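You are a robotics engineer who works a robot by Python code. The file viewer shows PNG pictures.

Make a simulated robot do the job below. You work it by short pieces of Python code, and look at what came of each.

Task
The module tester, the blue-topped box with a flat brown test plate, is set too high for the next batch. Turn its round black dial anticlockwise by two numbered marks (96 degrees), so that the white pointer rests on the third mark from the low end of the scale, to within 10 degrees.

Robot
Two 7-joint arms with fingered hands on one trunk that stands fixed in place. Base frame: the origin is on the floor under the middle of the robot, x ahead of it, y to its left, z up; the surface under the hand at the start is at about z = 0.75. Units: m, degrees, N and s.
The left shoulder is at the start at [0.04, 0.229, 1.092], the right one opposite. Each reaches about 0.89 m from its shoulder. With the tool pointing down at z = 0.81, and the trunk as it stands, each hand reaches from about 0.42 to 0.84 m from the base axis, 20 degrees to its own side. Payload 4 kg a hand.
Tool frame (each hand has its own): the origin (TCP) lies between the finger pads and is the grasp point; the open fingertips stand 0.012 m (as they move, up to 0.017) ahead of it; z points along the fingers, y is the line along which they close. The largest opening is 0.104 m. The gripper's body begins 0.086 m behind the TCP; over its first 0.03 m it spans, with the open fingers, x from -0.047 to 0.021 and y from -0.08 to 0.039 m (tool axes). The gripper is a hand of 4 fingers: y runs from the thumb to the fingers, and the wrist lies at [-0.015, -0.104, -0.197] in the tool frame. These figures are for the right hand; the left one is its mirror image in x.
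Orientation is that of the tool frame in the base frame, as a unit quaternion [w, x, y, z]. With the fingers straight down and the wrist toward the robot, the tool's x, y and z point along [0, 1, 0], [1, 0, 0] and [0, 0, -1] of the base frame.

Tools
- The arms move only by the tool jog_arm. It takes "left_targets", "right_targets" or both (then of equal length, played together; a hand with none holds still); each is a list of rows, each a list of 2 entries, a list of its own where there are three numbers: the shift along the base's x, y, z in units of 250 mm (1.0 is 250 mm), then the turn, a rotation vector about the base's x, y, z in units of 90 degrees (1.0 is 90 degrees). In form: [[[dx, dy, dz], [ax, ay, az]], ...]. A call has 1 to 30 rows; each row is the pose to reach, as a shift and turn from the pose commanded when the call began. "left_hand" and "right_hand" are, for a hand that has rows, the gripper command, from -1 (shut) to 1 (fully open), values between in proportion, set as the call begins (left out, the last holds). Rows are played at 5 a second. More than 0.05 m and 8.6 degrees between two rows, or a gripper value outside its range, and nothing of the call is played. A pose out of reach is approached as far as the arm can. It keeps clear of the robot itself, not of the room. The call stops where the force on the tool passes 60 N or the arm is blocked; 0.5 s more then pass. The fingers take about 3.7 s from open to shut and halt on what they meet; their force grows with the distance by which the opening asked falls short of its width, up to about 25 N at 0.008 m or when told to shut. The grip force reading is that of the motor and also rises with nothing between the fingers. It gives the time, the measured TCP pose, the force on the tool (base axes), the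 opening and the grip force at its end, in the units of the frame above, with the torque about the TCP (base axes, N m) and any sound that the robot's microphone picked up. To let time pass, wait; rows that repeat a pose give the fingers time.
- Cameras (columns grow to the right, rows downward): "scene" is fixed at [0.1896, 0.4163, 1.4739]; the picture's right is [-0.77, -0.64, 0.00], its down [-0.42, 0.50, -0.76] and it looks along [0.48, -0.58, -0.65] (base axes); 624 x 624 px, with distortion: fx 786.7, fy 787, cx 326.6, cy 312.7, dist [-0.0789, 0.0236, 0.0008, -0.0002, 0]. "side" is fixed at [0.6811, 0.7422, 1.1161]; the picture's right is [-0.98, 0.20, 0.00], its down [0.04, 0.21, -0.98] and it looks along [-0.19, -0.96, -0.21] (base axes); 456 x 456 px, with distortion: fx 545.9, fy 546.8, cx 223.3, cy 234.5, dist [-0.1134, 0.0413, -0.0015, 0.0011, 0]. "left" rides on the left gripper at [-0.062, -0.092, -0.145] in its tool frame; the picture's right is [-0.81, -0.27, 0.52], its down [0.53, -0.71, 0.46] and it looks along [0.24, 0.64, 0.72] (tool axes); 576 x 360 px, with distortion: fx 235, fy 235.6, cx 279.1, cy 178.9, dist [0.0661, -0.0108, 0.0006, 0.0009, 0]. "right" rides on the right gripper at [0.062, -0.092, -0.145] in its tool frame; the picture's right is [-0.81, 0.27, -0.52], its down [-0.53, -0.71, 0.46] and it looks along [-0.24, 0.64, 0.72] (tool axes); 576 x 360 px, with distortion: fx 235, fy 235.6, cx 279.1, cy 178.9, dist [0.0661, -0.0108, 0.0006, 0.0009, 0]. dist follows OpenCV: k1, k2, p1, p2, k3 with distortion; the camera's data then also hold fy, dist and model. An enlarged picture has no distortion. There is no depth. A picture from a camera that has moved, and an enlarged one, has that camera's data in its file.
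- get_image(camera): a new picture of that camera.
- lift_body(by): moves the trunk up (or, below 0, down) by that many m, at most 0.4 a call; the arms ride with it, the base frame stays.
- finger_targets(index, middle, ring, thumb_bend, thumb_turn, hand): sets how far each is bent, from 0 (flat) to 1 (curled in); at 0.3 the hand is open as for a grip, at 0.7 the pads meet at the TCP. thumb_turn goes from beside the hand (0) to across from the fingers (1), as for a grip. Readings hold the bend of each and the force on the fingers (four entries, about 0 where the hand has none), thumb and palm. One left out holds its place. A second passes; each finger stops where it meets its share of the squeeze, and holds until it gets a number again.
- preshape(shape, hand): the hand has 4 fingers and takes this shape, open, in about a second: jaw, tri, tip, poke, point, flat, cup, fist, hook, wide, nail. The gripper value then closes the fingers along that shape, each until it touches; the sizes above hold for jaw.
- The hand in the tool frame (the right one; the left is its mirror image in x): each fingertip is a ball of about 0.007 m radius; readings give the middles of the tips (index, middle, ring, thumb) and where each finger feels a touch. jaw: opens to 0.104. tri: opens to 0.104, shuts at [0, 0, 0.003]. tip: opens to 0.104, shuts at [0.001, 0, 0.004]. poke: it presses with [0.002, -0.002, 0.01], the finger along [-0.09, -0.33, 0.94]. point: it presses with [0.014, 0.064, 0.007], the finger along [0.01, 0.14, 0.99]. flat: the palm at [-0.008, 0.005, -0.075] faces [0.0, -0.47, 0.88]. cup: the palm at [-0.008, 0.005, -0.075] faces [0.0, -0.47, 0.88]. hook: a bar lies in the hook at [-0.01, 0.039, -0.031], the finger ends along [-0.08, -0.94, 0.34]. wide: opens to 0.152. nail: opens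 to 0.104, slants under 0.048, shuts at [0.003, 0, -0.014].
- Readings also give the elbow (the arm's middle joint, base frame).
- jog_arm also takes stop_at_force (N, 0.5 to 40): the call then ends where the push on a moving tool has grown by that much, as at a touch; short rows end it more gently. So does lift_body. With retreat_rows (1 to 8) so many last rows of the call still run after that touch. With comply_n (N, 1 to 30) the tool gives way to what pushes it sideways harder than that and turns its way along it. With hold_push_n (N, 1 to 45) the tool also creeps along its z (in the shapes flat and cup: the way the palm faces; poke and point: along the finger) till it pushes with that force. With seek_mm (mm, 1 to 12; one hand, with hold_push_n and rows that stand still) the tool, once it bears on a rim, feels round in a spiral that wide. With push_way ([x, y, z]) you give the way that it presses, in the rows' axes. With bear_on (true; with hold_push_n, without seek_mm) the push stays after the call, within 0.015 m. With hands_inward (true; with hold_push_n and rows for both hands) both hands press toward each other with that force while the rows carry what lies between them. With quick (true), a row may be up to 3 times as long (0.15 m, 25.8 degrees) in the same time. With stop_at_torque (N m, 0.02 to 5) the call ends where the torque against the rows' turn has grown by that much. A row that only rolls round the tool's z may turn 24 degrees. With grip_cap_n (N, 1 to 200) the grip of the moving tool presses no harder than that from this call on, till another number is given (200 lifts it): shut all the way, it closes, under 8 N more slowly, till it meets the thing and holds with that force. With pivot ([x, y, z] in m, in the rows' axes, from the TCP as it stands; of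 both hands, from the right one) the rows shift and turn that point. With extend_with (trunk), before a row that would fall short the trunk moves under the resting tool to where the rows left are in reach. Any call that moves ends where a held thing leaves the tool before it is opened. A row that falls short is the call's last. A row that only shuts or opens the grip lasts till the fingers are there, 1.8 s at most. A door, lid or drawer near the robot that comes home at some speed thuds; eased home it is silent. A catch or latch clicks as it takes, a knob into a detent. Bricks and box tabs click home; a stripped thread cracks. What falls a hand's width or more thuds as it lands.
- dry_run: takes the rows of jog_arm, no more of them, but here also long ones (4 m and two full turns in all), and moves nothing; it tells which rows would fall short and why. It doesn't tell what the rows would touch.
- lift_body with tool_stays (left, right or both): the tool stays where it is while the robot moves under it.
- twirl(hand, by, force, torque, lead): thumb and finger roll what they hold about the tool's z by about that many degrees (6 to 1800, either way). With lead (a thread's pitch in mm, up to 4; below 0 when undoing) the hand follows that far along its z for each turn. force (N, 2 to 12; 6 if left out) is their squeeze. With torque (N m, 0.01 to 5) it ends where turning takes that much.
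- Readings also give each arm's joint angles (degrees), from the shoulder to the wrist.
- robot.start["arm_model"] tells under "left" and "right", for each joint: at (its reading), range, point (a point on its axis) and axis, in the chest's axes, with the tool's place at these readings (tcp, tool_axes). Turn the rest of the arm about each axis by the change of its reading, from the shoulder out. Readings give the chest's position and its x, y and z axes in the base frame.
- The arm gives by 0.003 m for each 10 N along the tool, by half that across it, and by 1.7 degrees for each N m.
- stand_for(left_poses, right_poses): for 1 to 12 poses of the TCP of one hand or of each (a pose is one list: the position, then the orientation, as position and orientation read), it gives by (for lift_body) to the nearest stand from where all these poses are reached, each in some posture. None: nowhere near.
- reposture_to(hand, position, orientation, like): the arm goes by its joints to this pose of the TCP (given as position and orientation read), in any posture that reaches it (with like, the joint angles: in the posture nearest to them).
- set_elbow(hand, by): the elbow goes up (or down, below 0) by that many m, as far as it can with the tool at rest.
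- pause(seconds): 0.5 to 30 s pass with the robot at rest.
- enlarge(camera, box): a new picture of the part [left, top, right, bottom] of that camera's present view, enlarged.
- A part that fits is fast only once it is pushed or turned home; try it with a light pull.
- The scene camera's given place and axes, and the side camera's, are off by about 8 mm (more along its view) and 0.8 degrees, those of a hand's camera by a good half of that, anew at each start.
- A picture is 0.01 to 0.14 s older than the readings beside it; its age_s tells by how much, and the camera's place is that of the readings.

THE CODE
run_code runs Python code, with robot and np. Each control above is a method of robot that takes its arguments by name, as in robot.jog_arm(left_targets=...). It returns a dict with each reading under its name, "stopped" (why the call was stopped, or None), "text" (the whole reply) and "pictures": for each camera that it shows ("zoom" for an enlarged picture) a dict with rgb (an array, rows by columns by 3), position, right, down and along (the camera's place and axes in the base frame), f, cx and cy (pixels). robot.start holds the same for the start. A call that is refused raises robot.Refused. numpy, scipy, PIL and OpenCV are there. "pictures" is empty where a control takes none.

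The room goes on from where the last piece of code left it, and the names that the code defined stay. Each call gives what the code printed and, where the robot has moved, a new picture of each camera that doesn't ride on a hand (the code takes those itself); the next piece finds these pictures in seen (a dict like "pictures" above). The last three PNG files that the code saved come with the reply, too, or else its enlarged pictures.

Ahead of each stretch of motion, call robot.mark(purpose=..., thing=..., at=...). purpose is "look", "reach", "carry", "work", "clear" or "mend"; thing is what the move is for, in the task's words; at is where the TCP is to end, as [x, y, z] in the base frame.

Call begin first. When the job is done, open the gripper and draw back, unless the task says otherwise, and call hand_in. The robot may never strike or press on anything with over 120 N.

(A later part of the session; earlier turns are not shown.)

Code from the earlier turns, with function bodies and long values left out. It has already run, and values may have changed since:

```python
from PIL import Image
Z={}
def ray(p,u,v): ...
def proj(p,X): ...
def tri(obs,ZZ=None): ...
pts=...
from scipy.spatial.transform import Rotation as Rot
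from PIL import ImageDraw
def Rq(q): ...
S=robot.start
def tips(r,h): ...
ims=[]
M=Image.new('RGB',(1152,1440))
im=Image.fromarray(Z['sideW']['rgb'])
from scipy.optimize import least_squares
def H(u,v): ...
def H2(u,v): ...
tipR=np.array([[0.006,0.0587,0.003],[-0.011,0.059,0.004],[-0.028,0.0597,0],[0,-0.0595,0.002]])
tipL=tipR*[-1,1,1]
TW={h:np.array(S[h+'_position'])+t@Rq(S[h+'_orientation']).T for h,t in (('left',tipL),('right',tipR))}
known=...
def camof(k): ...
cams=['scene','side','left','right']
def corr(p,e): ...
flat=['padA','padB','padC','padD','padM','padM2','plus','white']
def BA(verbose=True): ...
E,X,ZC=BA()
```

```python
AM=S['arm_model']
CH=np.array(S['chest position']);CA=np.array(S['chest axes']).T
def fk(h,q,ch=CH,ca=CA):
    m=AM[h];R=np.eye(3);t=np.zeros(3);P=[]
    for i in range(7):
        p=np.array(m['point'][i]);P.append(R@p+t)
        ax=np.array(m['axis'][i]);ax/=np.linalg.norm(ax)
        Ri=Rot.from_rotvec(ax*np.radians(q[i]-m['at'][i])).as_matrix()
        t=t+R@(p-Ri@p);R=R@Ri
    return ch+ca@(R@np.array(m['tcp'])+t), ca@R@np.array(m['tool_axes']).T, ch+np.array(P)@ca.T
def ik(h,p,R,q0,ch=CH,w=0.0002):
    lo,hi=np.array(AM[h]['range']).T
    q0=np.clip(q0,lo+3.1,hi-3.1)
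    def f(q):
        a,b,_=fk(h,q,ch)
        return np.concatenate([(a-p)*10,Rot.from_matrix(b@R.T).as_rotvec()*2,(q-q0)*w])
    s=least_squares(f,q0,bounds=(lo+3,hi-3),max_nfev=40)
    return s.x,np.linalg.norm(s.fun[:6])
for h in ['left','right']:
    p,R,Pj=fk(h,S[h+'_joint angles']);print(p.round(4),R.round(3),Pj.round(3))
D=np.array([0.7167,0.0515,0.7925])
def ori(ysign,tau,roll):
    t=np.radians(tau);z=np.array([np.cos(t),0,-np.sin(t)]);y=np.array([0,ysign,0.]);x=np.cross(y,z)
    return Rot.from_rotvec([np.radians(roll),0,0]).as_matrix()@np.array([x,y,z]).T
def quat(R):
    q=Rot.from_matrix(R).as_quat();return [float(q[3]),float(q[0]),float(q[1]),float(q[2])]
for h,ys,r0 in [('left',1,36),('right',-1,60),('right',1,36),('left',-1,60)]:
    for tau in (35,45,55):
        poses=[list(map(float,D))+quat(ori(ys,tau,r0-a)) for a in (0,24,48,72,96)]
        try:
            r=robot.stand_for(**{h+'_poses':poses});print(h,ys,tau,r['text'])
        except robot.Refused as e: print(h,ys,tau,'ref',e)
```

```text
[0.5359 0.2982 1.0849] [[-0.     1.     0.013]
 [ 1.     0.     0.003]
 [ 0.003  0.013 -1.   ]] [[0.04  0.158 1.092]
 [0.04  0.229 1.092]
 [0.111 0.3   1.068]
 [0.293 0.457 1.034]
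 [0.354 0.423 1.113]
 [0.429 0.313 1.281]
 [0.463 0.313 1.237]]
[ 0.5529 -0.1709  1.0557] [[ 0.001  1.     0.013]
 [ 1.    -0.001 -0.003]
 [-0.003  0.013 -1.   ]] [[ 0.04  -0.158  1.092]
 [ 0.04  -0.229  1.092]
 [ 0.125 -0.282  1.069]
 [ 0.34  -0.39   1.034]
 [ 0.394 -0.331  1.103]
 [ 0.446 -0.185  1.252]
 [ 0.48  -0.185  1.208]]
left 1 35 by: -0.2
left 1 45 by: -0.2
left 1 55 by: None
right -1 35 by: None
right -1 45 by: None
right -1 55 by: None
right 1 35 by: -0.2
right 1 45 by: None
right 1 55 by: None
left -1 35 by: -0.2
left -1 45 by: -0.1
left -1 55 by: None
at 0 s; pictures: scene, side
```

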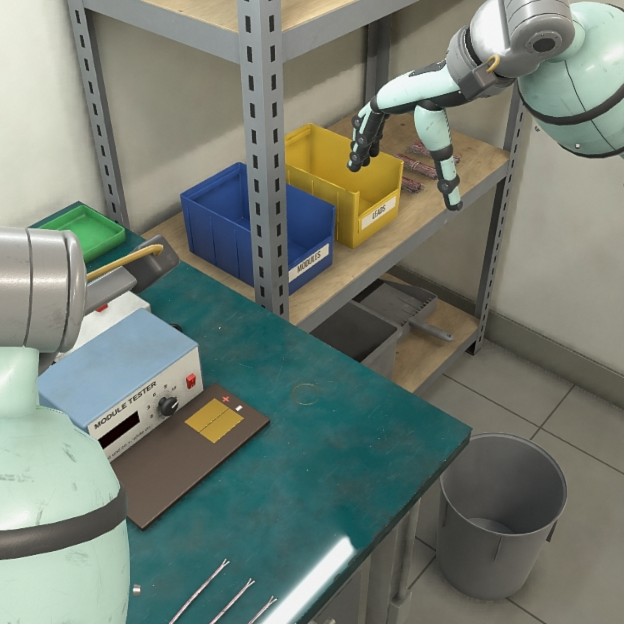

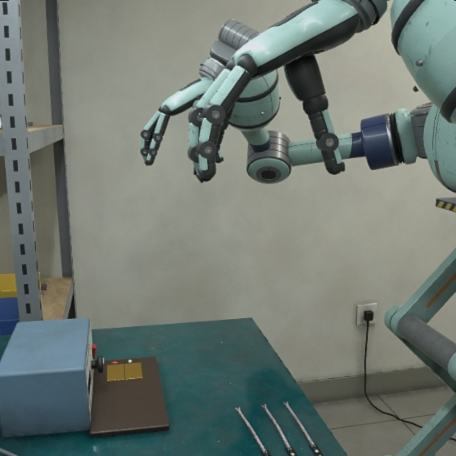

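```python
np.set_printoptions(suppress=True,linewidth=170)
OFF=np.array(S['left_position'])-fk('left',S['left_joint angles'])[0]
from scipy.spatial.transform import Slerp
def sim(h,ys,tau,r0,dz,verbose=True):
    ch=CH+[0,0,dz]
    q=np.array(S[h+'_joint angles']);p0=np.array(S[h+'_position'])+[0,0,dz];R0=Rq(S[h+'_orientation'])
    R1=ori(ys,tau,r0);sl=Slerp([0,1],Rot.from_matrix([R0,R1]))
    for s in np.linspace(0,1,12)[1:]:
        q,e=ik(h,p0+(D-p0)*s,sl(s).as_matrix(),q,ch)
    print(h,ys,tau,r0,dz,'turn in',np.degrees(Rot.from_matrix(R1@R0.T).magnitude()).round())
    for a in range(0,97,12):
        R=ori(ys,tau,r0-a);q,e=ik(h,D,R,q,ch);_,_,Pj=fk(h,q,ch)
        cam=D+R@np.array([-0.062 if h=='left' else .062,-0.092,-0.145])
        if a%24==0: print('  ',a,round(e,3),q.round(),'elb',Pj[3].round(2),'wr',Pj[5].round(3),'cam',cam.round(3))
for args in [('left',1,40,36,-0.2),('left',1,40,30,-0.15),('left',1,45,36,-0.2),('left',-1,45,60,-0.12),('right',1,40,36,-0.2)]: sim(*args)
# table edge
def onz(p,u,v,z):
    o,d=ray(p,u,v);return o+d*(z-o[2])/d[2]
Z['sceneAll']=robot.enlarge(camera='scene',box=[0,0,624,624])['pictures']['zoom']
pc=corr(Z['sceneAll'],E['scene'])
Image.fromarray(pc['rgb']).save('all.png')
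for uv in [(472,428),(300,620),(270,310),(225,560),(275,598)]: print(uv,onz(pc,*uv,0.752).round(3))
```

```text
left 1 40 36 -0.2 turn in 91.0
   0 0.0 [  70.  -10.  -64.   54.  -33. -108.  119.] elb [0.36 0.14 0.79] wr [ 0.556 -0.101  0.824] cam [ 0.645 -0.106  0.852]
   24 0.0 [  68.   -9.  -51.   61.  -26. -109.  127.] elb [0.36 0.15 0.78] wr [ 0.556 -0.075  0.884] cam [ 0.645 -0.068  0.911]
   48 0.0 [  65.   -8.  -37.   70.  -18. -108.  134.] elb [0.36 0.16 0.77] wr [ 0.556 -0.027  0.927] cam [ 0.645 -0.009  0.949]
   72 0.0 [  60.   -8.  -23.   77.   -9. -105.  140.] elb [0.35 0.17 0.75] wr [0.556 0.035 0.947] cam [0.645 0.06  0.96 ]
   96 0.0 [  55.  -10.  -10.   83.    1. -100.  145.] elb [0.33 0.16 0.72] wr [0.556 0.099 0.94 ] cam [0.645 0.127 0.943]
left 1 40 30 -0.15 turn in 92.0
   0 0.0 [  65.  -10.  -62.   53.  -33. -106.  126.] elb [0.35 0.14 0.81] wr [ 0.556 -0.096  0.84 ] cam [ 0.645 -0.099  0.868]
   24 0.0 [  63.   -8.  -49.   63.  -25. -106.  132.] elb [0.35 0.16 0.8 ] wr [ 0.556 -0.064  0.896] cam [ 0.645 -0.055  0.923]
   48 0.0 [  59.   -7.  -35.   72.  -16. -103.  138.] elb [0.34 0.17 0.79] wr [ 0.556 -0.012  0.934] cam [0.645 0.007 0.955]
   72 0.0 [ 54.  -7. -22.  80.  -6. -99. 143.] elb [0.33 0.17 0.76] wr [0.556 0.051 0.948] cam [0.645 0.077 0.959]
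   96 0.0 [ 48.  -9.  -9.  85.   6. -93. 146.] elb [0.31 0.17 0.74] wr [0.556 0.114 0.935] cam [0.645 0.143 0.934]
left 1 45 36 -0.2 turn in 90.0
   0 0.0 [  71.  -13.  -62.   48.  -32. -109.  117.] elb [0.36 0.13 0.8 ] wr [ 0.567 -0.109  0.835] cam [ 0.658 -0.109  0.857]
   24 0.0 [  70.  -11.  -48.   57.  -24. -110.  124.] elb [0.36 0.14 0.8 ] wr [ 0.567 -0.077  0.897] cam [ 0.658 -0.069  0.917]
   48 0.0 [  67.   -9.  -35.   66.  -16. -109.  130.] elb [0.36 0.16 0.78] wr [ 0.567 -0.024  0.94 ] cam [ 0.658 -0.008  0.955]
   72 0.0 [  62.   -9.  -21.   75.   -7. -106.  135.] elb [0.35 0.16 0.76] wr [0.567 0.043 0.958] cam [0.658 0.063 0.965]
   96 0.0 [  57.  -11.   -7.   81.    3. -102.  139.] elb [0.34 0.16 0.73] wr [0.567 0.111 0.947] cam [0.658 0.132 0.945]
left -1 45 60 -0.12 turn in 129.0
   0 0.0 [ 83.   3. -79.  59.  44. -85. -70.] elb [0.38 0.22 0.94] wr [ 0.588 -0.026  0.958] cam [0.57  0.047 0.902]
   24 0.0 [ 78.  13. -68.  70.  50. -75. -65.] elb [0.38 0.28 0.91] wr [0.588 0.048 0.975] cam [0.57  0.091 0.894]
   48 0.0 [ 70.  20. -57.  76.  59. -61. -63.] elb [0.36 0.32 0.87] wr [0.588 0.122 0.961] cam [0.57  0.129 0.869]
   72 0.0 [ 60.  24. -46.  78.  72. -47. -69.] elb [0.33 0.35 0.83] wr [0.588 0.185 0.917] cam [0.57  0.154 0.831]
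   96 0.0 [ 48.  20. -32.  75.  92. -39. -85.] elb [0.3  0.33 0.77] wr [0.588 0.224 0.852] cam [0.57  0.16  0.786]
right 1 40 36 -0.2 turn in 91.0
   0 0.0 [ 83.  25. -87.  79.  57.  -2. -12.] elb [ 0.36 -0.35  0.85] wr [ 0.575 -0.114  0.843] cam [ 0.566 -0.05   0.775]
   24 0.0 [ 101.   20. -105.   77.   80.  -15.  -30.] elb [ 0.37 -0.32  0.95] wr [ 0.575 -0.079  0.906] cam [ 0.566 -0.048  0.818]
   48 0.0 [ 107.   10. -108.   70.   87.  -34.  -44.] elb [ 0.37 -0.26  0.98] wr [ 0.575 -0.022  0.949] cam [ 0.566 -0.029  0.856]
   72 0.0 [ 109.   -2. -113.   58.   90.  -52.  -55.] elb [ 0.37 -0.19  1.  ] wr [0.575 0.048 0.966] cam [0.566 0.004 0.884]
   96 0.0 [ 107.  -17. -119.   40.   89.  -68.  -70.] elb [ 0.35 -0.11  0.97] wr [0.575 0.119 0.952] cam [0.566 0.045 0.895]
(472, 428) [ 0.442 -0.179  0.752]
(300, 620) [0.442 0.139 0.752]
(270, 310) [ 0.779 -0.181  0.752]
(225, 560) [0.544 0.14  0.752]
(275, 598) [0.476 0.138 0.752]
at 0 s; pictures: all.png
```

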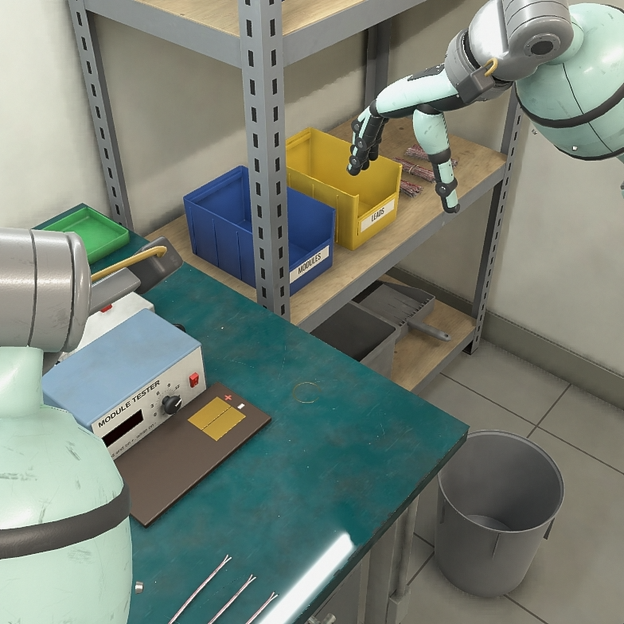

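```python
robot.mark(purpose='reach',thing='round black dial',at=[float(v) for v in D])
r=robot.preshape(shape='tip',hand='left');print(r['text'])
rs=r
p=robot.enlarge(camera='side',box=[170,0,370,200])['pictures']['zoom'];pS=p
im=Image.fromarray(p['rgb']);im.resize((912,912),Image.LANCZOS).save('h.png')
Image.fromarray(robot.get_image(camera='left')['pictures']['left']['rgb']).save('l.png')
```

```text
t: 0.9
left_position: [0.5517, 0.2983, 1.0758]
left_orientation: [-0.002, 0.707, 0.708, 0.0]
left_wrist_force: [-0.6, 0.0, -0.7]
left_moment: [0.0, -0.02, -0.05]
left_gripper_width: 0.1032
left_grasp_force: 0.0
left_shape: tip
left_bend: [0.31, 0.9, 0.93, 0.3, 0.97]
left_finger forces: [0.0, 0.0, 0.1, 0.0, 0.1, 0.1]
left_fingertips: [[-0.0016, 0.0581, 0.0036], [0.009, -0.0043, -0.0429], [0.0253, -0.0082, -0.0514], [0.0005, -0.0594, 0.0022]]
left_joint angles: [70.9, 43.9, -26.4, 107.5, 56.3, -113.9, 34.0]
left_elbow: [0.2926, 0.4562, 1.0354]
right_position: [0.5673, -0.1706, 1.0484]
right_orientation: [0.0, 0.707, 0.707, -0.002]
right_wrist_force: [-0.1, 0.6, -0.7]
right_moment: [0.03, 0.01, 0.01]
right_gripper_width: 0.1037
right_grasp_force: 0.0
right_shape: jaw
right_bend: [0.3, 0.3, 0.3, 0.3, 0.97]
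right_finger forces: [0.1, 0.0, 0.0, 0.0, 0.0, 0.0]
right_fingertips: [[0.0055, 0.0589, 0.0028], [-0.0111, 0.0594, 0.0038], [-0.0277, 0.0593, 0.0008], [-0.0003, -0.0586, 0.0023]]
right_joint angles: [74.7, 31.1, -39.9, 107.8, 49.8, -113.5, 47.8]
right_elbow: [0.3387, -0.3915, 1.0319]
trunk travel left (down, up): [-0.298, 0.209]
chest position: [0.0148, -0.0001, 1.0918]
chest axes: [[0.9999, -0.0002, -0.0136], [0.0002, 1.0, 0.0], [0.0136, 0.0, 0.9999]]
at 1 s; pictures: scene, side, h.png, l.png
```

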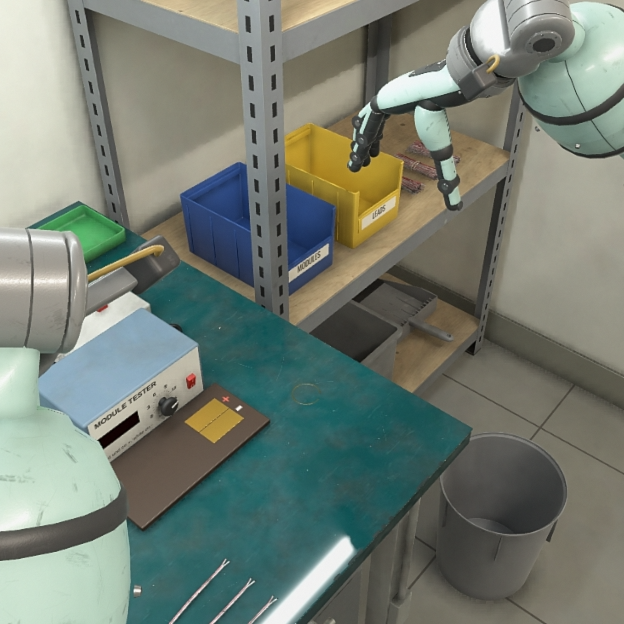

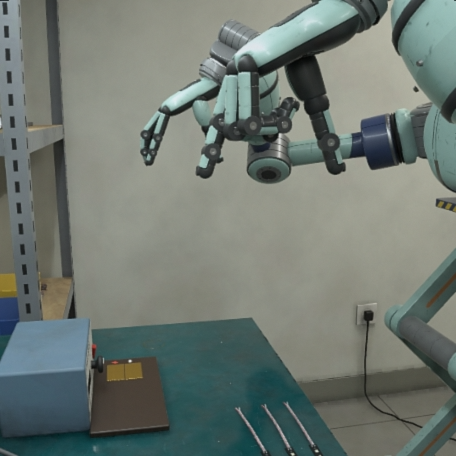

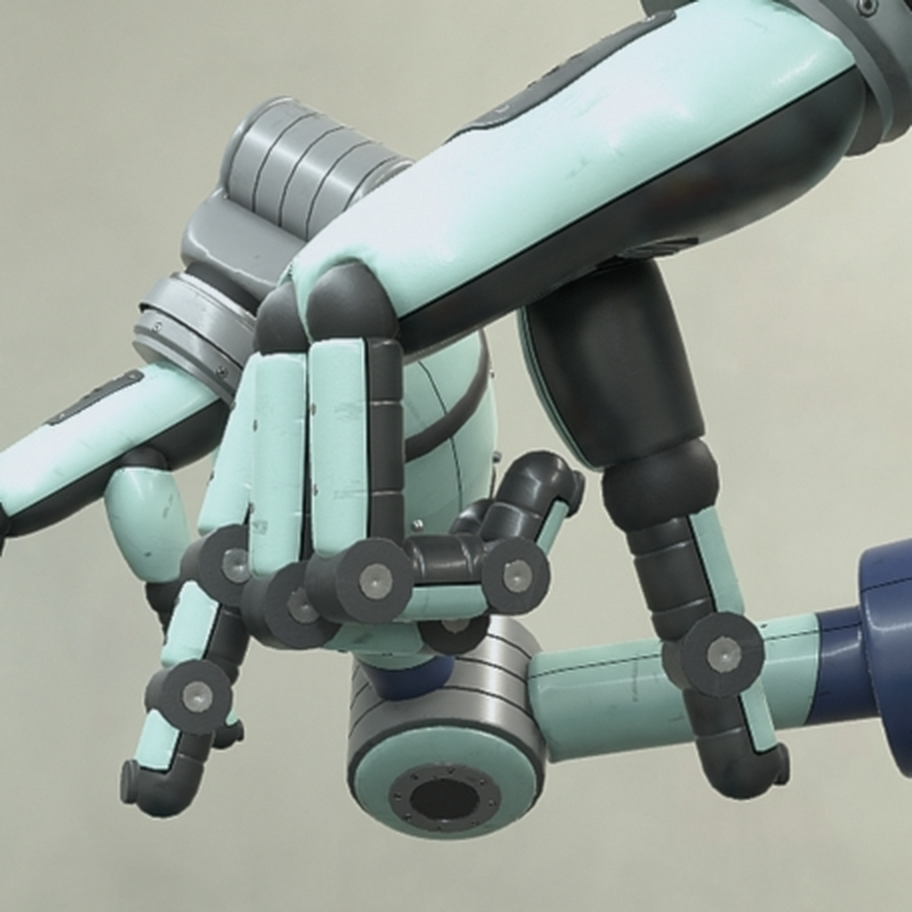

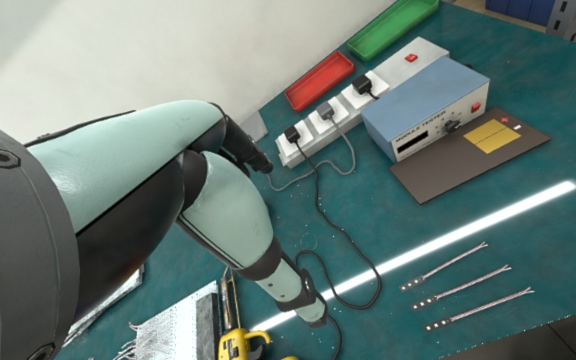

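```python
pS2=corr(pS,E['side'])
RL=Rq(rs['left_orientation']);PL=np.array(rs['left_position'])
def ontoolx(p,u,v,x,R=RL,P0=PL):
    o,d=ray(p,u,v);o=R.T@(o-P0);d=R.T@d
    return o+d*(x-o[0])/d[0]
for n,uv,x in [('ringPIP',(376,581),.037),('ringDIP',(518,576),.034),('midPIP',(303,609),.019),('idxPIP',(236,565),0.0),('idxDIP',(197,696),0.004),('idxTip',(165,786),-.001),('thIP',(724,654),.008),('thMCP',(660,485),0),('thTip',(742,765),0),('ringMCP',(350,308),.035),('ringTip',(540,485),.025)]:
    print(n,ontoolx(pS2,*H(*uv),x).round(4))
pW=robot.enlarge(camera='scene',box=[400,0,624,224])['pictures']['zoom']
Image.fromarray(pW['rgb']).save('w1.png')
pW2=robot.enlarge(camera='scene',box=[0,180,200,380])['pictures']['zoom']
Image.fromarray(pW2['rgb']).save('w2.png')
pW3=robot.enlarge(camera='side',box=[130,10,320,200])['pictures']['zoom']
# switch
for n,o in {'swTopFrontL':{'scene':(462,122),'side':(206,113)},'swTopFrontR':{'scene':(513,86),'side':(207,98)},'swBotL':{'scene':(461,188),'side':(193,186)}}.items(): print(n,tri(o,ZC))
```

```text
ringPIP [ 0.037   0.0249 -0.0343]
ringDIP [ 0.034  -0.0016 -0.0348]
midPIP [ 0.019   0.0338 -0.0293]
idxPIP [ 0.      0.0423 -0.037 ]
idxDIP [ 0.004   0.0507 -0.0133]
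idxTip [-0.001   0.0562  0.0037]
thIP [ 0.008  -0.0512 -0.0195]
thMCP [ 0.     -0.0404 -0.0513]
thTip [ 0.     -0.059   0.0025]
ringMCP [ 0.035   0.0291 -0.0797]
ringTip [ 0.025  -0.0083 -0.0507]
swTopFrontL (array([0.72266918, 0.01349848, 0.80080499]), [np.float64(0.4), np.float64(0.4)])
swTopFrontR (array([0.72293072, 0.00274666, 0.79989962]), [np.float64(0.5), np.float64(0.5)])
swBotL (array([0.72641118, 0.01276431, 0.78319136]), [np.float64(0.3), np.float64(0.3)])
at 1 s; pictures: w1.png, w2.png
```

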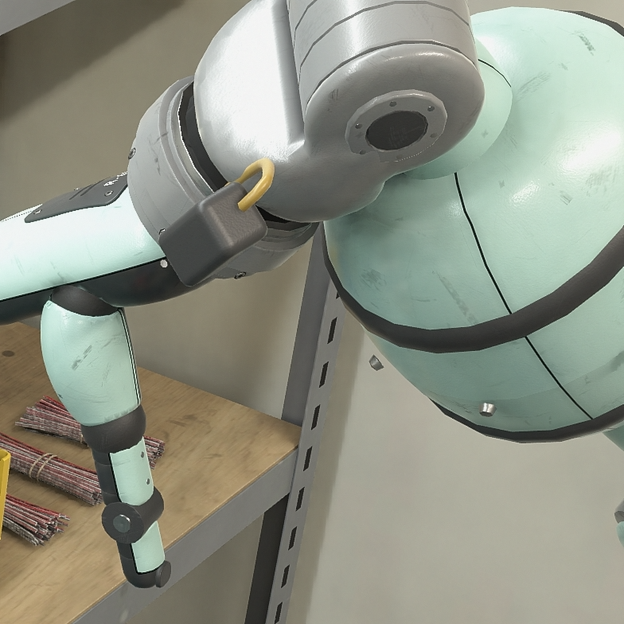

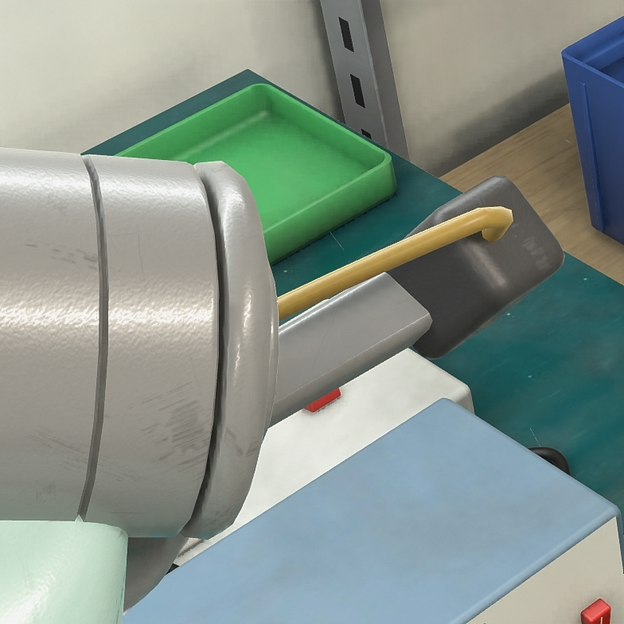

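```python
def disc(c,r=0.008,hw=0.007):
    a=np.linspace(0,2*np.pi,16,endpoint=False)
    return [(np.array(c)+[s*hw,r*np.cos(t),r*np.sin(t)],0.0) for s in(-1,1) for t in a]
def model(w):
    y=w/2+0.007
    return {'itip':[((-.001,y,.0035),.007),((-.001,y+.006,.0035),.004)],'ttip':[((0,-y,.003),.007),((0,-y-.006,.003),.004)],
    'idip':disc((-.003,y+.003,-.013)),'ipip':disc((-.007,.034,-.036)),'tip_':disc((0,-y-.002,-.019)),
    'ring':disc((.03,.025,-.0343))+disc((.027,-.0016,-.0348),.007),'mid':disc((.012,.034,-.029)),'mcp':[((.036,.029,-.08),.01),((-.012,.032,-.081),.01)],
    'thm':[((-.003,-.035,-.052),.012),((-.006,-.03,-.08),.018)],
    'cam':[(np.array((-.062,-.092,-.145))-.012*np.array([.24,.64,.72]),.02)],'wrist':[((.015,-.104,-.197),.048),((.015,-.065,-.147),.045)]}
def sdbox(p,lo,hi):
    q=np.maximum(lo-p,p-hi);return np.linalg.norm(np.maximum(q,0),axis=-1)+np.minimum(q.max(-1),0)
OB={'box':(np.array([.7288,-.013,.75]),np.array([.84,.152,.838])),'plate':(np.array([.635,-.03,.74]),np.array([.729,.169,.7605])),'table':(np.array([.442,-.18,.7]),np.array([1.1,1,.756])),'switch':(np.array([.7227,.002,.783]),np.array([.73,.0135,.801]))}
def ori2(ys,tau,roll,psi=0):
    return Rot.from_rotvec([np.radians(roll),0,0]).as_matrix()@Rot.from_rotvec([0,0,np.radians(psi)]).as_matrix()@ori(ys,tau,0)
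G=np.array([-0.0005,0,0.003])
def clear(ys,tau,r0,psi=0,w=0.034):
    out={}
    for a in range(0,97,8):
        R=ori2(ys,tau,r0-a,psi);T=D-R@G
        for n,sp in model(w if a in(0,96) else .024).items():
            c=np.array([s[0] for s in sp])@R.T+T;rr=np.array([s[1] for s in sp])
            for o,(lo,hi) in OB.items():
                d=(sdbox(c,lo,hi)-rr).min()
                if d<out.get((n,o),(9,))[0]: out[(n,o)]=(d,a)
    return [(k[0]+'/'+k[1],round(float(v[0])*1000,1),v[1]) for k,v in sorted(out.items(),key=lambda kv:kv[1][0]) if v[0]<0.012 or (k[0] in('cam','wrist') and v[0]<.04)]
for ys,tau,r0,psi in [(-1,35,60,0),(-1,40,60,0),(-1,45,60,0),(-1,40,56,0),(-1,40,60,-6),(-1,40,60,6),(-1,45,50,0),(1,40,36,0),(1,45,38,0)]:
    print(ys,tau,r0,psi,clear(ys,tau,r0,psi))
```

```text
-1 35 60 0 [('cam/table', -12.1, 96), ('ipip/plate', 0.9, 0), ('itip/plate', 1.7, 0), ('idip/plate', 2.0, 0), ('ttip/box', 4.8, 0), ('itip/box', 5.0, 0), ('ipip/table', 5.4, 0), ('itip/table', 6.2, 0), ('idip/table', 6.5, 0), ('mid/plate', 6.7, 0), ('ring/switch', 9.2, 8), ('itip/switch', 10.3, 64), ('ttip/plate', 10.7, 96), ('mid/table', 11.2, 0), ('wrist/table', 30.4, 96), ('wrist/plate', 35.4, 96)]
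-1 40 60 0 [('cam/table', -0.5, 96), ('itip/plate', 1.7, 0), ('ipip/plate', 2.5, 0), ('idip/plate', 2.7, 0), ('ttip/box', 4.8, 0), ('itip/box', 5.0, 0), ('ring/switch', 5.6, 8), ('itip/table', 6.2, 0), ('ipip/table', 7.0, 0), ('idip/table', 7.2, 0), ('mid/plate', 7.6, 0), ('itip/switch', 10.3, 64), ('ring/box', 10.4, 0), ('ttip/plate', 10.7, 96), ('mid/switch', 11.9, 8), ('wrist/plate', 39.7, 96)]
-1 45 60 0 [('itip/plate', 1.7, 0), ('ring/switch', 2.8, 0), ('idip/plate', 3.4, 0), ('ipip/plate', 4.1, 0), ('ttip/box', 4.7, 0), ('itip/box', 5.1, 0), ('itip/table', 6.2, 0), ('ring/box', 6.3, 0), ('idip/table', 7.9, 0), ('mid/plate', 8.3, 0), ('ipip/table', 8.6, 0), ('mid/switch', 9.2, 8), ('itip/switch', 10.3, 64), ('ttip/plate', 10.7, 96), ('cam/table', 10.7, 96)]
-1 40 56 0 [('cam/table', -8.2, 96), ('itip/plate', 2.7, 0), ('idip/plate', 4.1, 0), ('ttip/box', 4.8, 0), ('ipip/plate', 4.8, 0), ('itip/box', 5.0, 0), ('ring/switch', 5.4, 0), ('itip/table', 7.2, 0), ('idip/table', 8.6, 0), ('ttip/plate', 9.0, 96), ('ipip/table', 9.3, 0), ('itip/switch', 10.3, 56), ('ring/box', 10.4, 0), ('mid/plate', 10.4, 0), ('mid/switch', 11.9, 8), ('wrist/table', 29.2, 96), ('wrist/plate', 31.8, 96)]
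-1 40 60 -6 [('cam/table', -10.1, 96), ('itip/plate', 1.8, 0), ('ttip/box', 2.3, 0), ('idip/plate', 4.3, 0), ('ipip/plate', 6.0, 0), ('itip/table', 6.3, 0), ('itip/box', 7.0, 8), ('ring/switch', 7.7, 0), ('idip/table', 8.8, 0), ('mid/plate', 9.4, 0), ('ipip/table', 10.5, 0), ('ttip/plate', 10.8, 96), ('itip/switch', 11.7, 64), ('wrist/plate', 32.2, 96), ('wrist/table', 32.5, 96)]
-1 40 60 6 [('ipip/plate', -0.5, 0), ('idip/plate', 1.4, 0), ('itip/plate', 1.8, 0), ('itip/box', 2.5, 0), ('ring/switch', 3.8, 0), ('ipip/table', 4.0, 0), ('idip/table', 5.9, 0), ('mid/plate', 6.1, 0), ('itip/table', 6.3, 0), ('ttip/box', 6.8, 8), ('ring/box', 7.8, 0), ('mid/switch', 8.3, 8), ('itip/switch', 9.6, 64), ('cam/table', 9.7, 96), ('mcp/plate', 10.5, 0), ('mid/table', 10.6, 0), ('ttip/plate', 10.8, 96), ('idip/switch', 11.5, 40)]
-1 45 50 0 [('cam/table', -9.9, 96), ('ring/switch', 3.9, 0), ('itip/plate', 4.6, 0), ('ttip/box', 4.7, 0), ('itip/box', 5.1, 0), ('ring/box', 6.3, 0), ('ttip/plate', 6.7, 96), ('idip/plate', 7.2, 0), ('itip/table', 9.1, 0), ('mid/switch', 9.2, 0), ('itip/switch', 10.4, 48), ('ipip/plate', 10.5, 0), ('ttip/table', 11.2, 96), ('idip/table', 11.7, 0), ('wrist/table', 19.5, 96), ('wrist/plate', 23.9, 96)]
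1 40 36 0 [('mid/plate', -2.0, 96), ('ring/plate', 0.6, 96), ('itip/plate', 2.1, 96), ('mid/table', 2.5, 96), ('itip/box', 4.4, 0), ('idip/plate', 4.7, 96), ('ring/table', 5.1, 96), ('ttip/box', 5.4, 0), ('itip/table', 6.6, 96), ('ipip/plate', 7.5, 96), ('idip/table', 9.2, 96), ('ttip/plate', 10.1, 0), ('mcp/plate', 10.3, 96), ('ttip/switch', 10.5, 40), ('wrist/table', 21.7, 0), ('wrist/plate', 33.5, 0)]
1 45 38 0 [('mid/plate', 0.4, 96), ('itip/plate', 2.6, 96), ('ring/plate', 3.3, 96), ('itip/box', 4.4, 0), ('mid/table', 4.9, 96), ('ttip/box', 5.5, 0), ('idip/plate', 6.0, 96), ('itip/table', 7.1, 96), ('ring/table', 7.8, 96), ('ttip/plate', 9.3, 0), ('ipip/plate', 10.2, 96), ('ttip/switch', 10.5, 40), ('idip/table', 10.5, 96), ('idip/box', 11.0, 0), ('wrist/table', 26.4, 0), ('wrist/plate', 35.8, 0)]
at 1 s; pictures: none, as the robot has not moved
```

```python
def clearR(R,w,T=None):
    T=D-R@G if T is None else T
    out={}
    for n,sp in model(w).items():
        c=np.array([s[0] for s in sp])@R.T+T;rr=np.array([s[1] for s in sp])
        for o,(lo,hi) in OB.items(): out[n+'/'+o]=round(float((sdbox(c,lo,hi)-rr).min())*1000,1)
    return {k:v for k,v in sorted(out.items(),key=lambda kv:kv[1]) if (v<9 and 'table' not in k) or (k in('cam/table','wrist/table') and v<45)}
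def tauf(a): return 40+12*np.clip((a-24)/72,0,1)**1.6
r0=54
for a in range(0,97,8): print(a,round(tauf(a),1),clearR(ori(-1,tauf(a),r0-a),.033 if a in(0,96) else .024))
def row(p,R,p0,R0): return [[float(v) for v in (p-p0)/0.25],[float(v) for v in np.degrees(Rot.from_matrix(R@R0.T).as_rotvec())/90]]
Rg=ori(-1,40,r0);Tg=D-Rg@G
pre=Tg-0.04*Rg[:,2]
sl=Slerp([0,1],Rot.from_matrix([RL,Rg]))
poses=[(PL+(pre-PL)*s,sl(s).as_matrix()) for s in np.linspace(0,1,13)[1:]]+[(Tg,Rg)]
for a in range(8,97,8):
    R=ori(-1,tauf(a),r0-a);poses.append((D-R@G,R))
r=robot.dry_run(left_targets=[row(p,R,PL,RL) for p,R in poses]);print(r['text']);print(r.keys())
```

```text
0 40.0 {'itip/plate': 3.7, 'ttip/box': 4.8, 'itip/box': 5.0, 'idip/plate': 5.2, 'ring/switch': 5.6, 'ipip/plate': 6.0}
8 40.0 {'ttip/box': 4.8, 'itip/box': 5.0, 'ring/switch': 8.0}
16 40.0 {'ttip/box': 4.8, 'itip/box': 5.0}
24 40.0 {'ttip/box': 4.8, 'itip/box': 5.0}
32 40.4 {'ttip/box': 4.8, 'itip/box': 5.0}
40 41.1 {'ttip/box': 4.8, 'itip/box': 5.1}
48 42.1 {'ttip/box': 4.8, 'itip/box': 5.1, 'ring/box': 8.7}
56 43.3 {'ttip/box': 4.8, 'itip/box': 5.1, 'ring/box': 8.2}
64 44.7 {'ttip/box': 4.7, 'itip/box': 5.1, 'ring/box': 8.5}
72 46.3 {'ttip/box': 4.7, 'itip/box': 5.1, 'ring/box': 8.5}
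80 48.0 {'ttip/box': 4.7, 'itip/box': 5.1, 'ring/box': 7.0, 'cam/table': 38.8}
88 49.9 {'ttip/box': 4.7, 'itip/box': 5.2, 'ring/box': 5.5, 'cam/table': 25.8}
96 52.0 {'ring/box': 3.7, 'ttip/box': 4.7, 'itip/box': 5.2, 'ttip/plate': 8.5, 'cam/table': 12.1, 'wrist/table': 42.9}
every row is in reach
left fingertips at the last pose, as now bent (base frame): [[0.713, 0.009, 0.833], [0.693, 0.083, 0.823], [0.701, 0.097, 0.832], [0.714, 0.096, 0.756]]
dict_keys(['stopped', 'text', 'every row is in reach', 'left fingertips at the last pose, as now bent (base frame)', 'pictures'])
at 1 s; pictures: scene, side
```

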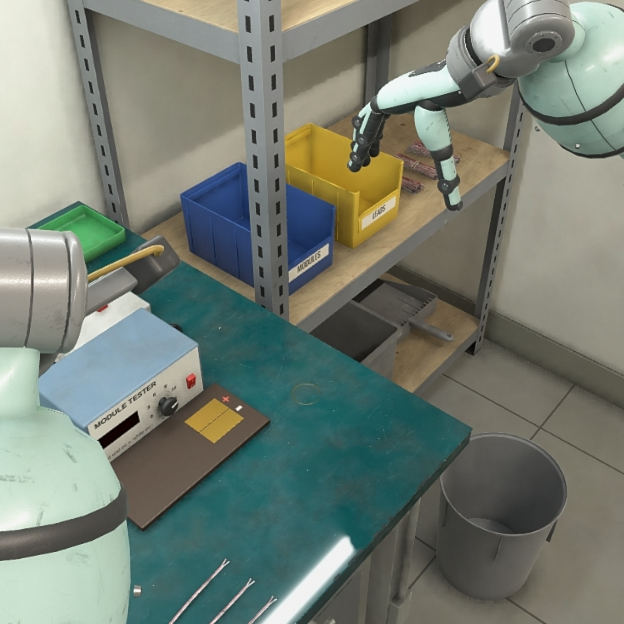

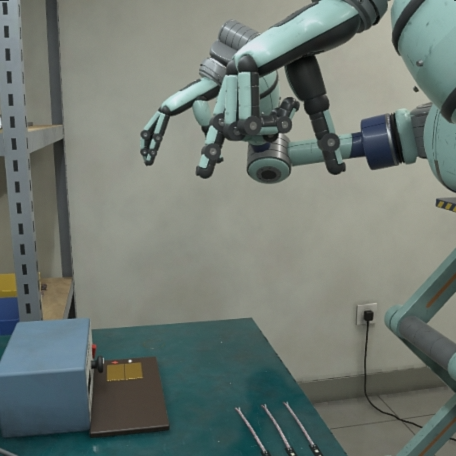

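```python
r0=55
Rg=ori(-1,40,r0);Tg=D-Rg@G
pre=Tg-0.035*Rg[:,2]
cp,cR=np.array(S['left_position']),Rq(S['left_orientation'])
sl=Slerp([0,1],Rot.from_matrix([cR,Rg]))
N=24
ss=[(3*t*t-2*t**3) for t in np.linspace(0,1,N+1)[1:]]
c1=pre-0.10*Rg[:,2]+np.array([0,0.03,0.03])
bez=lambda s:(1-s)**2*cp+2*s*(1-s)*c1+s*s*pre
poses=[(bez(s),sl(min(s,1)).as_matrix()) for s in ss]
rows=[row(p,R,cp,cR) for p,R in poses]
print([min(list(clearR(R,.06 if i<18 else .034,p).values())+[99]) for i,(p,R) in enumerate(poses)])
d=robot.dry_run(left_targets=rows);print(d['text'])
if 'every row' in d['text']:
    robot.mark(purpose='reach',thing='round black dial',at=[float(v) for v in Tg])
    r=robot.jog_arm(left_targets=rows,left_hand=-1+2*34/104);print(r['text'])
    cp,cR=pre.copy(),Rg.copy();r1=r
    print(pre,quat(Rg))
    Image.fromarray(robot.get_image(camera='left')['pictures']['left']['rgb']).save('l.png')
```

```text
[99, 99, 99, 99, 99, 99, 99, 99, 99, 99, 99, 99, 99, 99, 99, 99, 99, 99, 99, 99, 99, 99, 99, 99]
every row is in reach
left fingertips at the last pose, as now bent (base frame): [[0.686, 0.001, 0.759], [0.657, 0.006, 0.832], [0.662, -0.006, 0.845], [0.686, 0.067, 0.856]]
t: 6.6
left_position: [0.6836, 0.0314, 0.8071]
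left_orientation: [-0.415, 0.805, -0.195, 0.376]
left_wrist_force: [0.0, -0.6, 0.0]
left_moment: [0.05, 0.0, 0.0]
left_gripper_width: 0.0317
left_grasp_force: 0.1
left_shape: tip
left_bend: [0.56, 0.93, 0.95, 0.58, 1.0]
left_finger forces: [0.0, 0.1, 0.0, 0.0, 0.0, 0.0]
left_fingertips: [[-0.001, 0.0242, 0.0038], [0.0093, -0.0043, -0.0465], [0.0251, -0.0074, -0.0559], [0.0005, -0.0254, 0.0038]]
left_joint angles: [78.1, 9.2, -91.0, 75.2, 41.1, -74.9, -53.7]
left_elbow: [0.3757, 0.2536, 1.0191]
right_position: [0.5673, -0.1706, 1.0484]
right_orientation: [0.0, 0.707, 0.707, -0.002]
right_wrist_force: [-0.2, -0.9, 0.0]
right_moment: [-0.01, -0.02, -0.03]
right_gripper_width: 0.1037
right_grasp_force: 0.2
right_shape: jaw
right_bend: [0.3, 0.3, 0.3, 0.3, 0.97]
right_finger forces: [0.0, 0.0, 0.0, 0.1, 0.1, 0.0]
right_fingertips: [[0.0055, 0.0589, 0.0028], [-0.0111, 0.0594, 0.0038], [-0.0277, 0.0593, 0.0008], [-0.0003, -0.0586, 0.0023]]
right_joint angles: [75.1, 31.0, -39.8, 107.6, 49.9, -113.7, 47.7]
right_elbow: [0.3418, -0.39, 1.0324]
left joints allow a turn about the tool's z of: [60.0, -170.0]
trunk travel left (down, up): [-0.298, 0.209]
chest position: [0.0148, -0.0001, 1.0886]
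chest axes: [[0.9999, -0.0001, -0.0138], [0.0001, 1.0, 0.0], [0.0138, 0.0, 0.9999]]
[0.6879117  0.0311777  0.80672983] [-0.4184863638282855, 0.8039048252952892, -0.19514339628656857, 0.37486697646294964]
at 7 s; pictures: scene, side, l.png
```

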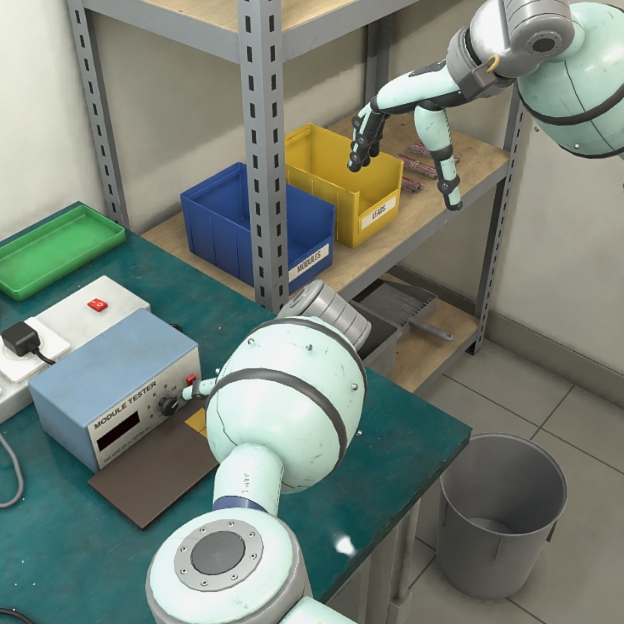

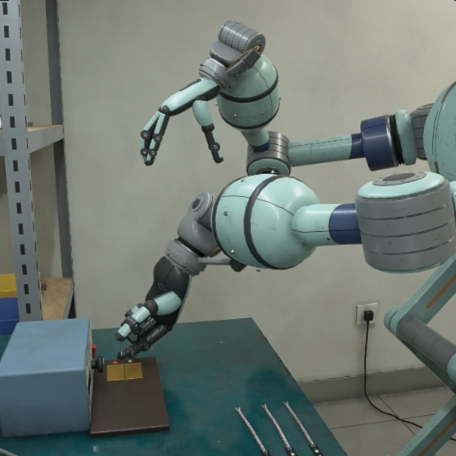

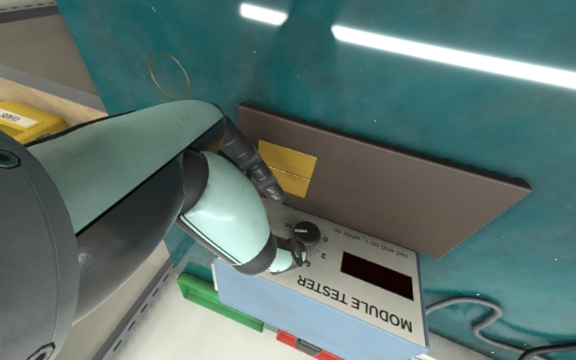

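```python
def circ(c,rad,n=48):
    return [np.array(c)+rad*np.array([0,np.cos(t),np.sin(t)]) for t in np.linspace(0,2*np.pi,n)]
def look(tag,r,boxes,overlay=True):
    for cam,box in boxes.items():
        k=cam+tag;Z[k]=robot.enlarge(camera=cam,box=box)['pictures']['zoom']
        p=corr(Z[k],E[cam]);s=1.5 if cam=='scene' else 2
        im=Image.fromarray(p['rgb']);im=im.resize((int(im.width*s),int(im.height*s)),Image.LANCZOS);dr=ImageDraw.Draw(im)
        if overlay:
            for Xt in tips(r,'left')[[0,3]]:
                u,v=proj(p,Xt);rr=p['f']*0.007/((Xt-p['position'])@p['along'])
                dr.ellipse([(u-rr)*s,(v-rr)*s,(u+rr)*s,(v+rr)*s],outline='red');print(k,'tip',round(u*s),round(v*s),round(rr*s))
            dr.line([tuple(proj(p,q)*s) for q in circ(D,0.012)],fill='lime')
            for n in X:
                u,v=proj(p,X[n])*s;dr.ellipse([u-2,v-2,u+2,v+2],fill='magenta')
        im.save(k+'.png')
look('P',r1,{'side':[80,290,180,390],'scene':[140,350,230,440],'left':[230,150,380,290]})
print(tips(r1,'left'))
```

```text
sideP tip 392 606 44
sideP tip 376 431 46
sceneP tip 710 600 62
sceneP tip 482 485 65
leftP tip 444 231 45
leftP tip 540 527 54
[[ 0.68583007  0.01998833  0.78551573]
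 [ 0.6538823   0.00380843  0.83205583]
 [ 0.65680276 -0.00919421  0.84509471]
 [ 0.68688447  0.04778488  0.82660892]]
at 7 s; pictures: sideP.png, sceneP.png, leftP.png
```

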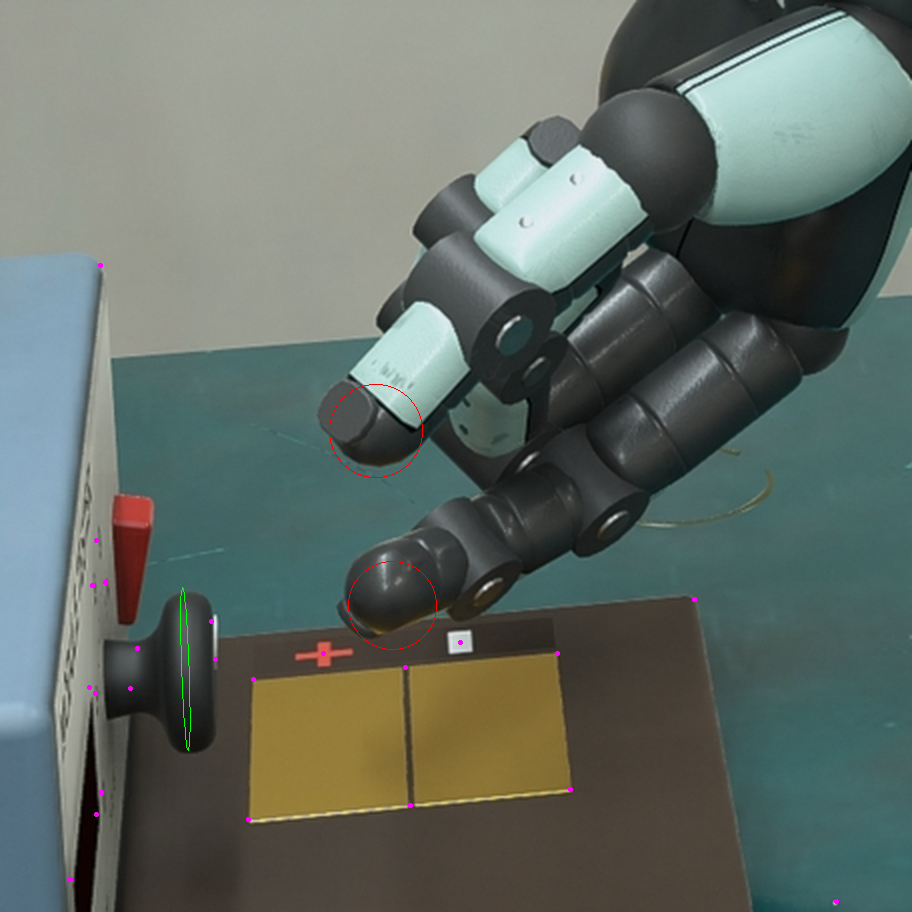

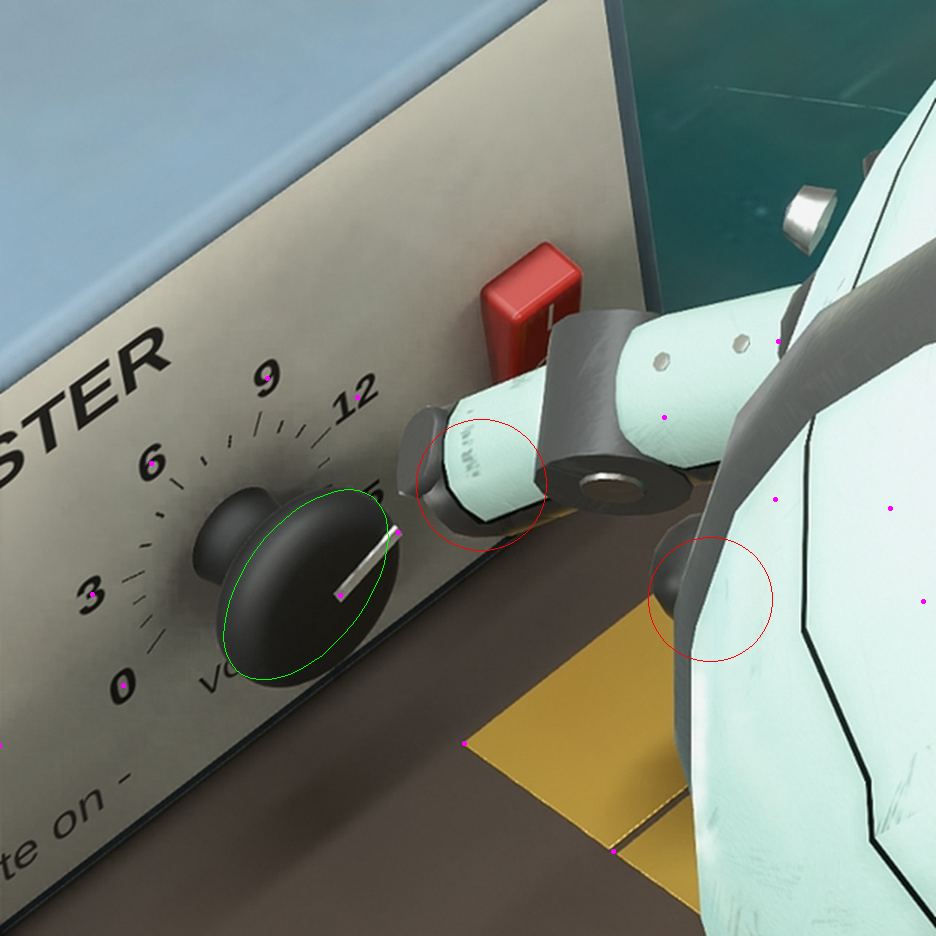

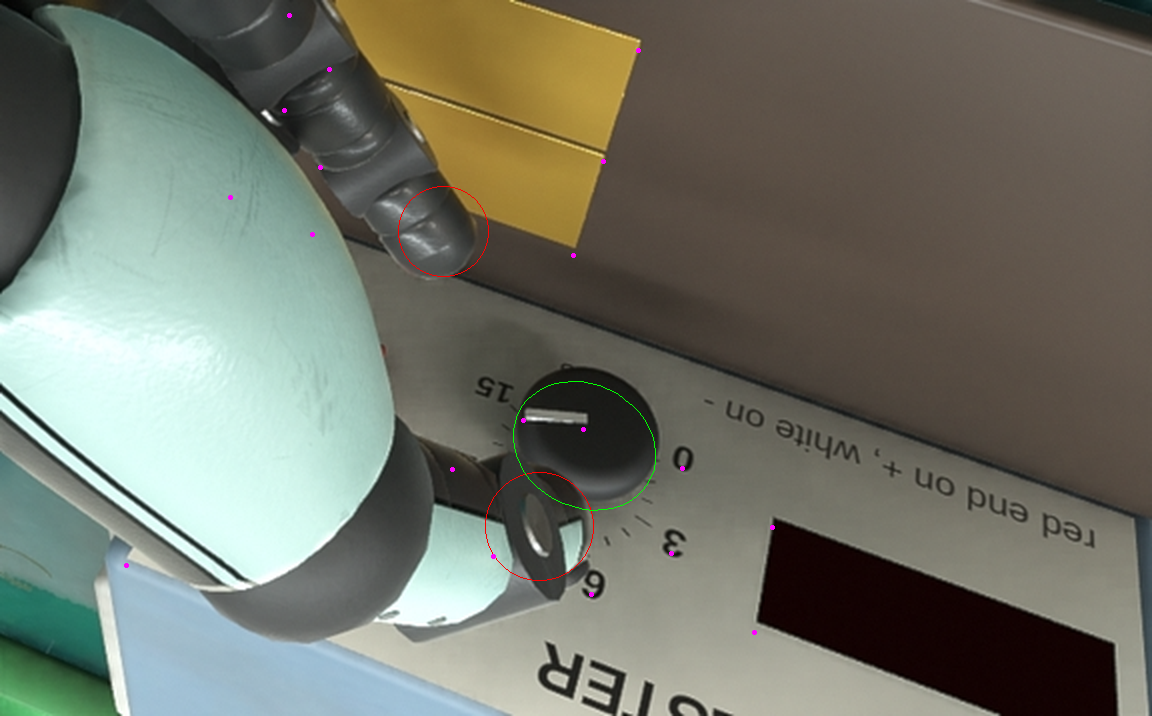

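```python
for n,uv in {'ptr_in':(587,419),'ptr_out':(526,414),'padA':(575,247),'padC':(640,41),'padM':(605,153),'n0':(683,459),'n3':(675,542),'n6':(594,584),'dispBR':(773,517),'dispTR':(757,622),'dispTL':(1117,748)}.items():
    if n!='dispTL': pts[n]['leftP']=H(*uv)
tp=tips(r1,'left')
known+= [('sideP',tp[0],H(391,586)),('sideP',tp[3],H(378,419)),('sceneP',tp[3],(484/1.5,471/1.5)),('sceneP',tp[0],(714/1.5,573/1.5)),('leftP',tp[0],H(431,233))]
E,X,ZC=BA()
# dial centre from silhouettes
c,rr=tri({'sideP':H(187,672),'sceneP':(308/1.5,587/1.5),'leftP':H(587,434),'left':(260,191),'right':(234,163)},ZC);print(c,rr)
```

```text
scene [ 0.6 -2.   6.4] [-0.55  0.42 -0.59]
side [  0.4   2.4 -11.6] [ 0.33 -0.33  0.09]
left [-2.9  4.1  7.7] [-0.15  0.09 -0.11]
right [ 3.4 -5.  14.5] [-0.24  0.12  0.34]
ptr_in [0.7125 0.0504 0.7908] [0.5 0.4 0.5]
ptr_out [0.7132 0.0409 0.7932] [0.5 0.4 0.6]
padA [0.7093 0.0394 0.7586] [0.5 0.4 0.6]
padB [ 0.7093 -0.0102  0.7587] [0.5 0.4 0.6]
padM [0.6846 0.0394 0.7586] [0.5 0.4 0.6]
padC [0.6599 0.0394 0.7586] [0.5 0.4 0.6]
padM2 [ 0.6845 -0.0099  0.7587] [0.5 0.5 0.6]
panelTR [ 0.7298 -0.0101  0.8329] [0.6 0.4 0.7]
panelBR [ 0.7291 -0.0108  0.7586] [0.6 0.5 0.7]
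plateBR [ 0.7288 -0.0294  0.7572] [0.6 0.5 0.8]
n6 [0.7294 0.0602 0.8089] [0.6 0.4 0.5]
n9 [0.7294 0.0433 0.8088] [0.6 0.4 0.6]
n3 [0.7291 0.0711 0.7966] [0.6 0.4 0.5]
n12 [0.7293 0.032  0.7967] [0.6 0.4 0.6]
n0 [0.7291 0.0695 0.7803] [0.6 0.4 0.6]
padD [ 0.6596 -0.0098  0.7588] [0.6 0.6 0.6]
plFR [ 0.6353 -0.0292  0.7575] [0.6 0.6 0.7]
plFL [0.6353 0.1683 0.7573] [0.6 0.5 0.7]
plBL [0.7278 0.1685 0.7573] [0.7 0.6 0.7]
speck [ 0.8027 -0.11    0.7505] [1.1 0.9 0.9]
speck2 [0.6211 0.069  0.7508] [0.5 0.5 0.7]
speck3 [0.7683 0.2271 0.7505] [1.1 0.8 0.9]
strip_sw [ 0.929  -0.0102  0.7869] [1.9 1.  1.8]
plus [ 0.6979 -0.0179  0.7587] [0.6 0.5 0.6]
white [ 0.6753 -0.0178  0.7587] [0.6 0.5 0.6]
dispBR [0.7289 0.0866 0.7853] [0.6 0.4 0.6]
dispTR [0.7287 0.0865 0.8051] [0.6 0.4 0.5]
dispTL [0.7286 0.1434 0.8046] [0.9 0.6 1.1]
('ptr_in', 'left', array([-0.1,  2.1]))
('panelBR', 'scene2', array([ 2. , -0.8]))
('plateBR', 'scene2', array([-2.1, -0.1]))
('plateBR', 'right', array([-0.7,  2.1]))
('plateBR', 'left', array([-0.2, -1.9]))
('plFR', 'rightW', array([-0.7,  2.2]))
('known', 'sideL', array([ 0.6, -0.3]))
('known', 'sideL', array([ 0. , -0.7]))
('known', 'sideL', array([-0.1, -0.5]))
('known', 'sideT', array([0. , 0.4]))
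('known', 'sceneR', array([-0.5,  0. ]))
('known', 'sceneR', array([-0.2,  0.1]))
('known', 'sceneR', array([ 0.2, -0.3]))
('known', 'sceneR', array([ 0.6, -0.5]))
('known', 'leftT', array([-1.3, -0.4]))
('known', 'rightT', array([0.9, 0.2]))
('known', 'leftI', array([0.2, 0.3]))
('known', 'leftI', array([0.5, 0. ]))
('known', 'rightI', array([-0.2, -0.5]))
('known', 'rightI', array([-0.4, -0.2]))
('known', 'sideP', array([0.5, 1.6]))
('known', 'sideP', array([-0. ,  0.1]))
('known', 'sceneP', array([-0.3,  0.4]))
('known', 'sceneP', array([-0.7,  2.2]))
('known', 'leftP', array([ 2.3, -0.3]))
[0.71683053 0.05150263 0.79016091] [np.float64(0.3), np.float64(0.0), np.float64(0.3), np.float64(0.4), np.float64(0.2)]
at 7 s; pictures: none, as the robot has not moved
```

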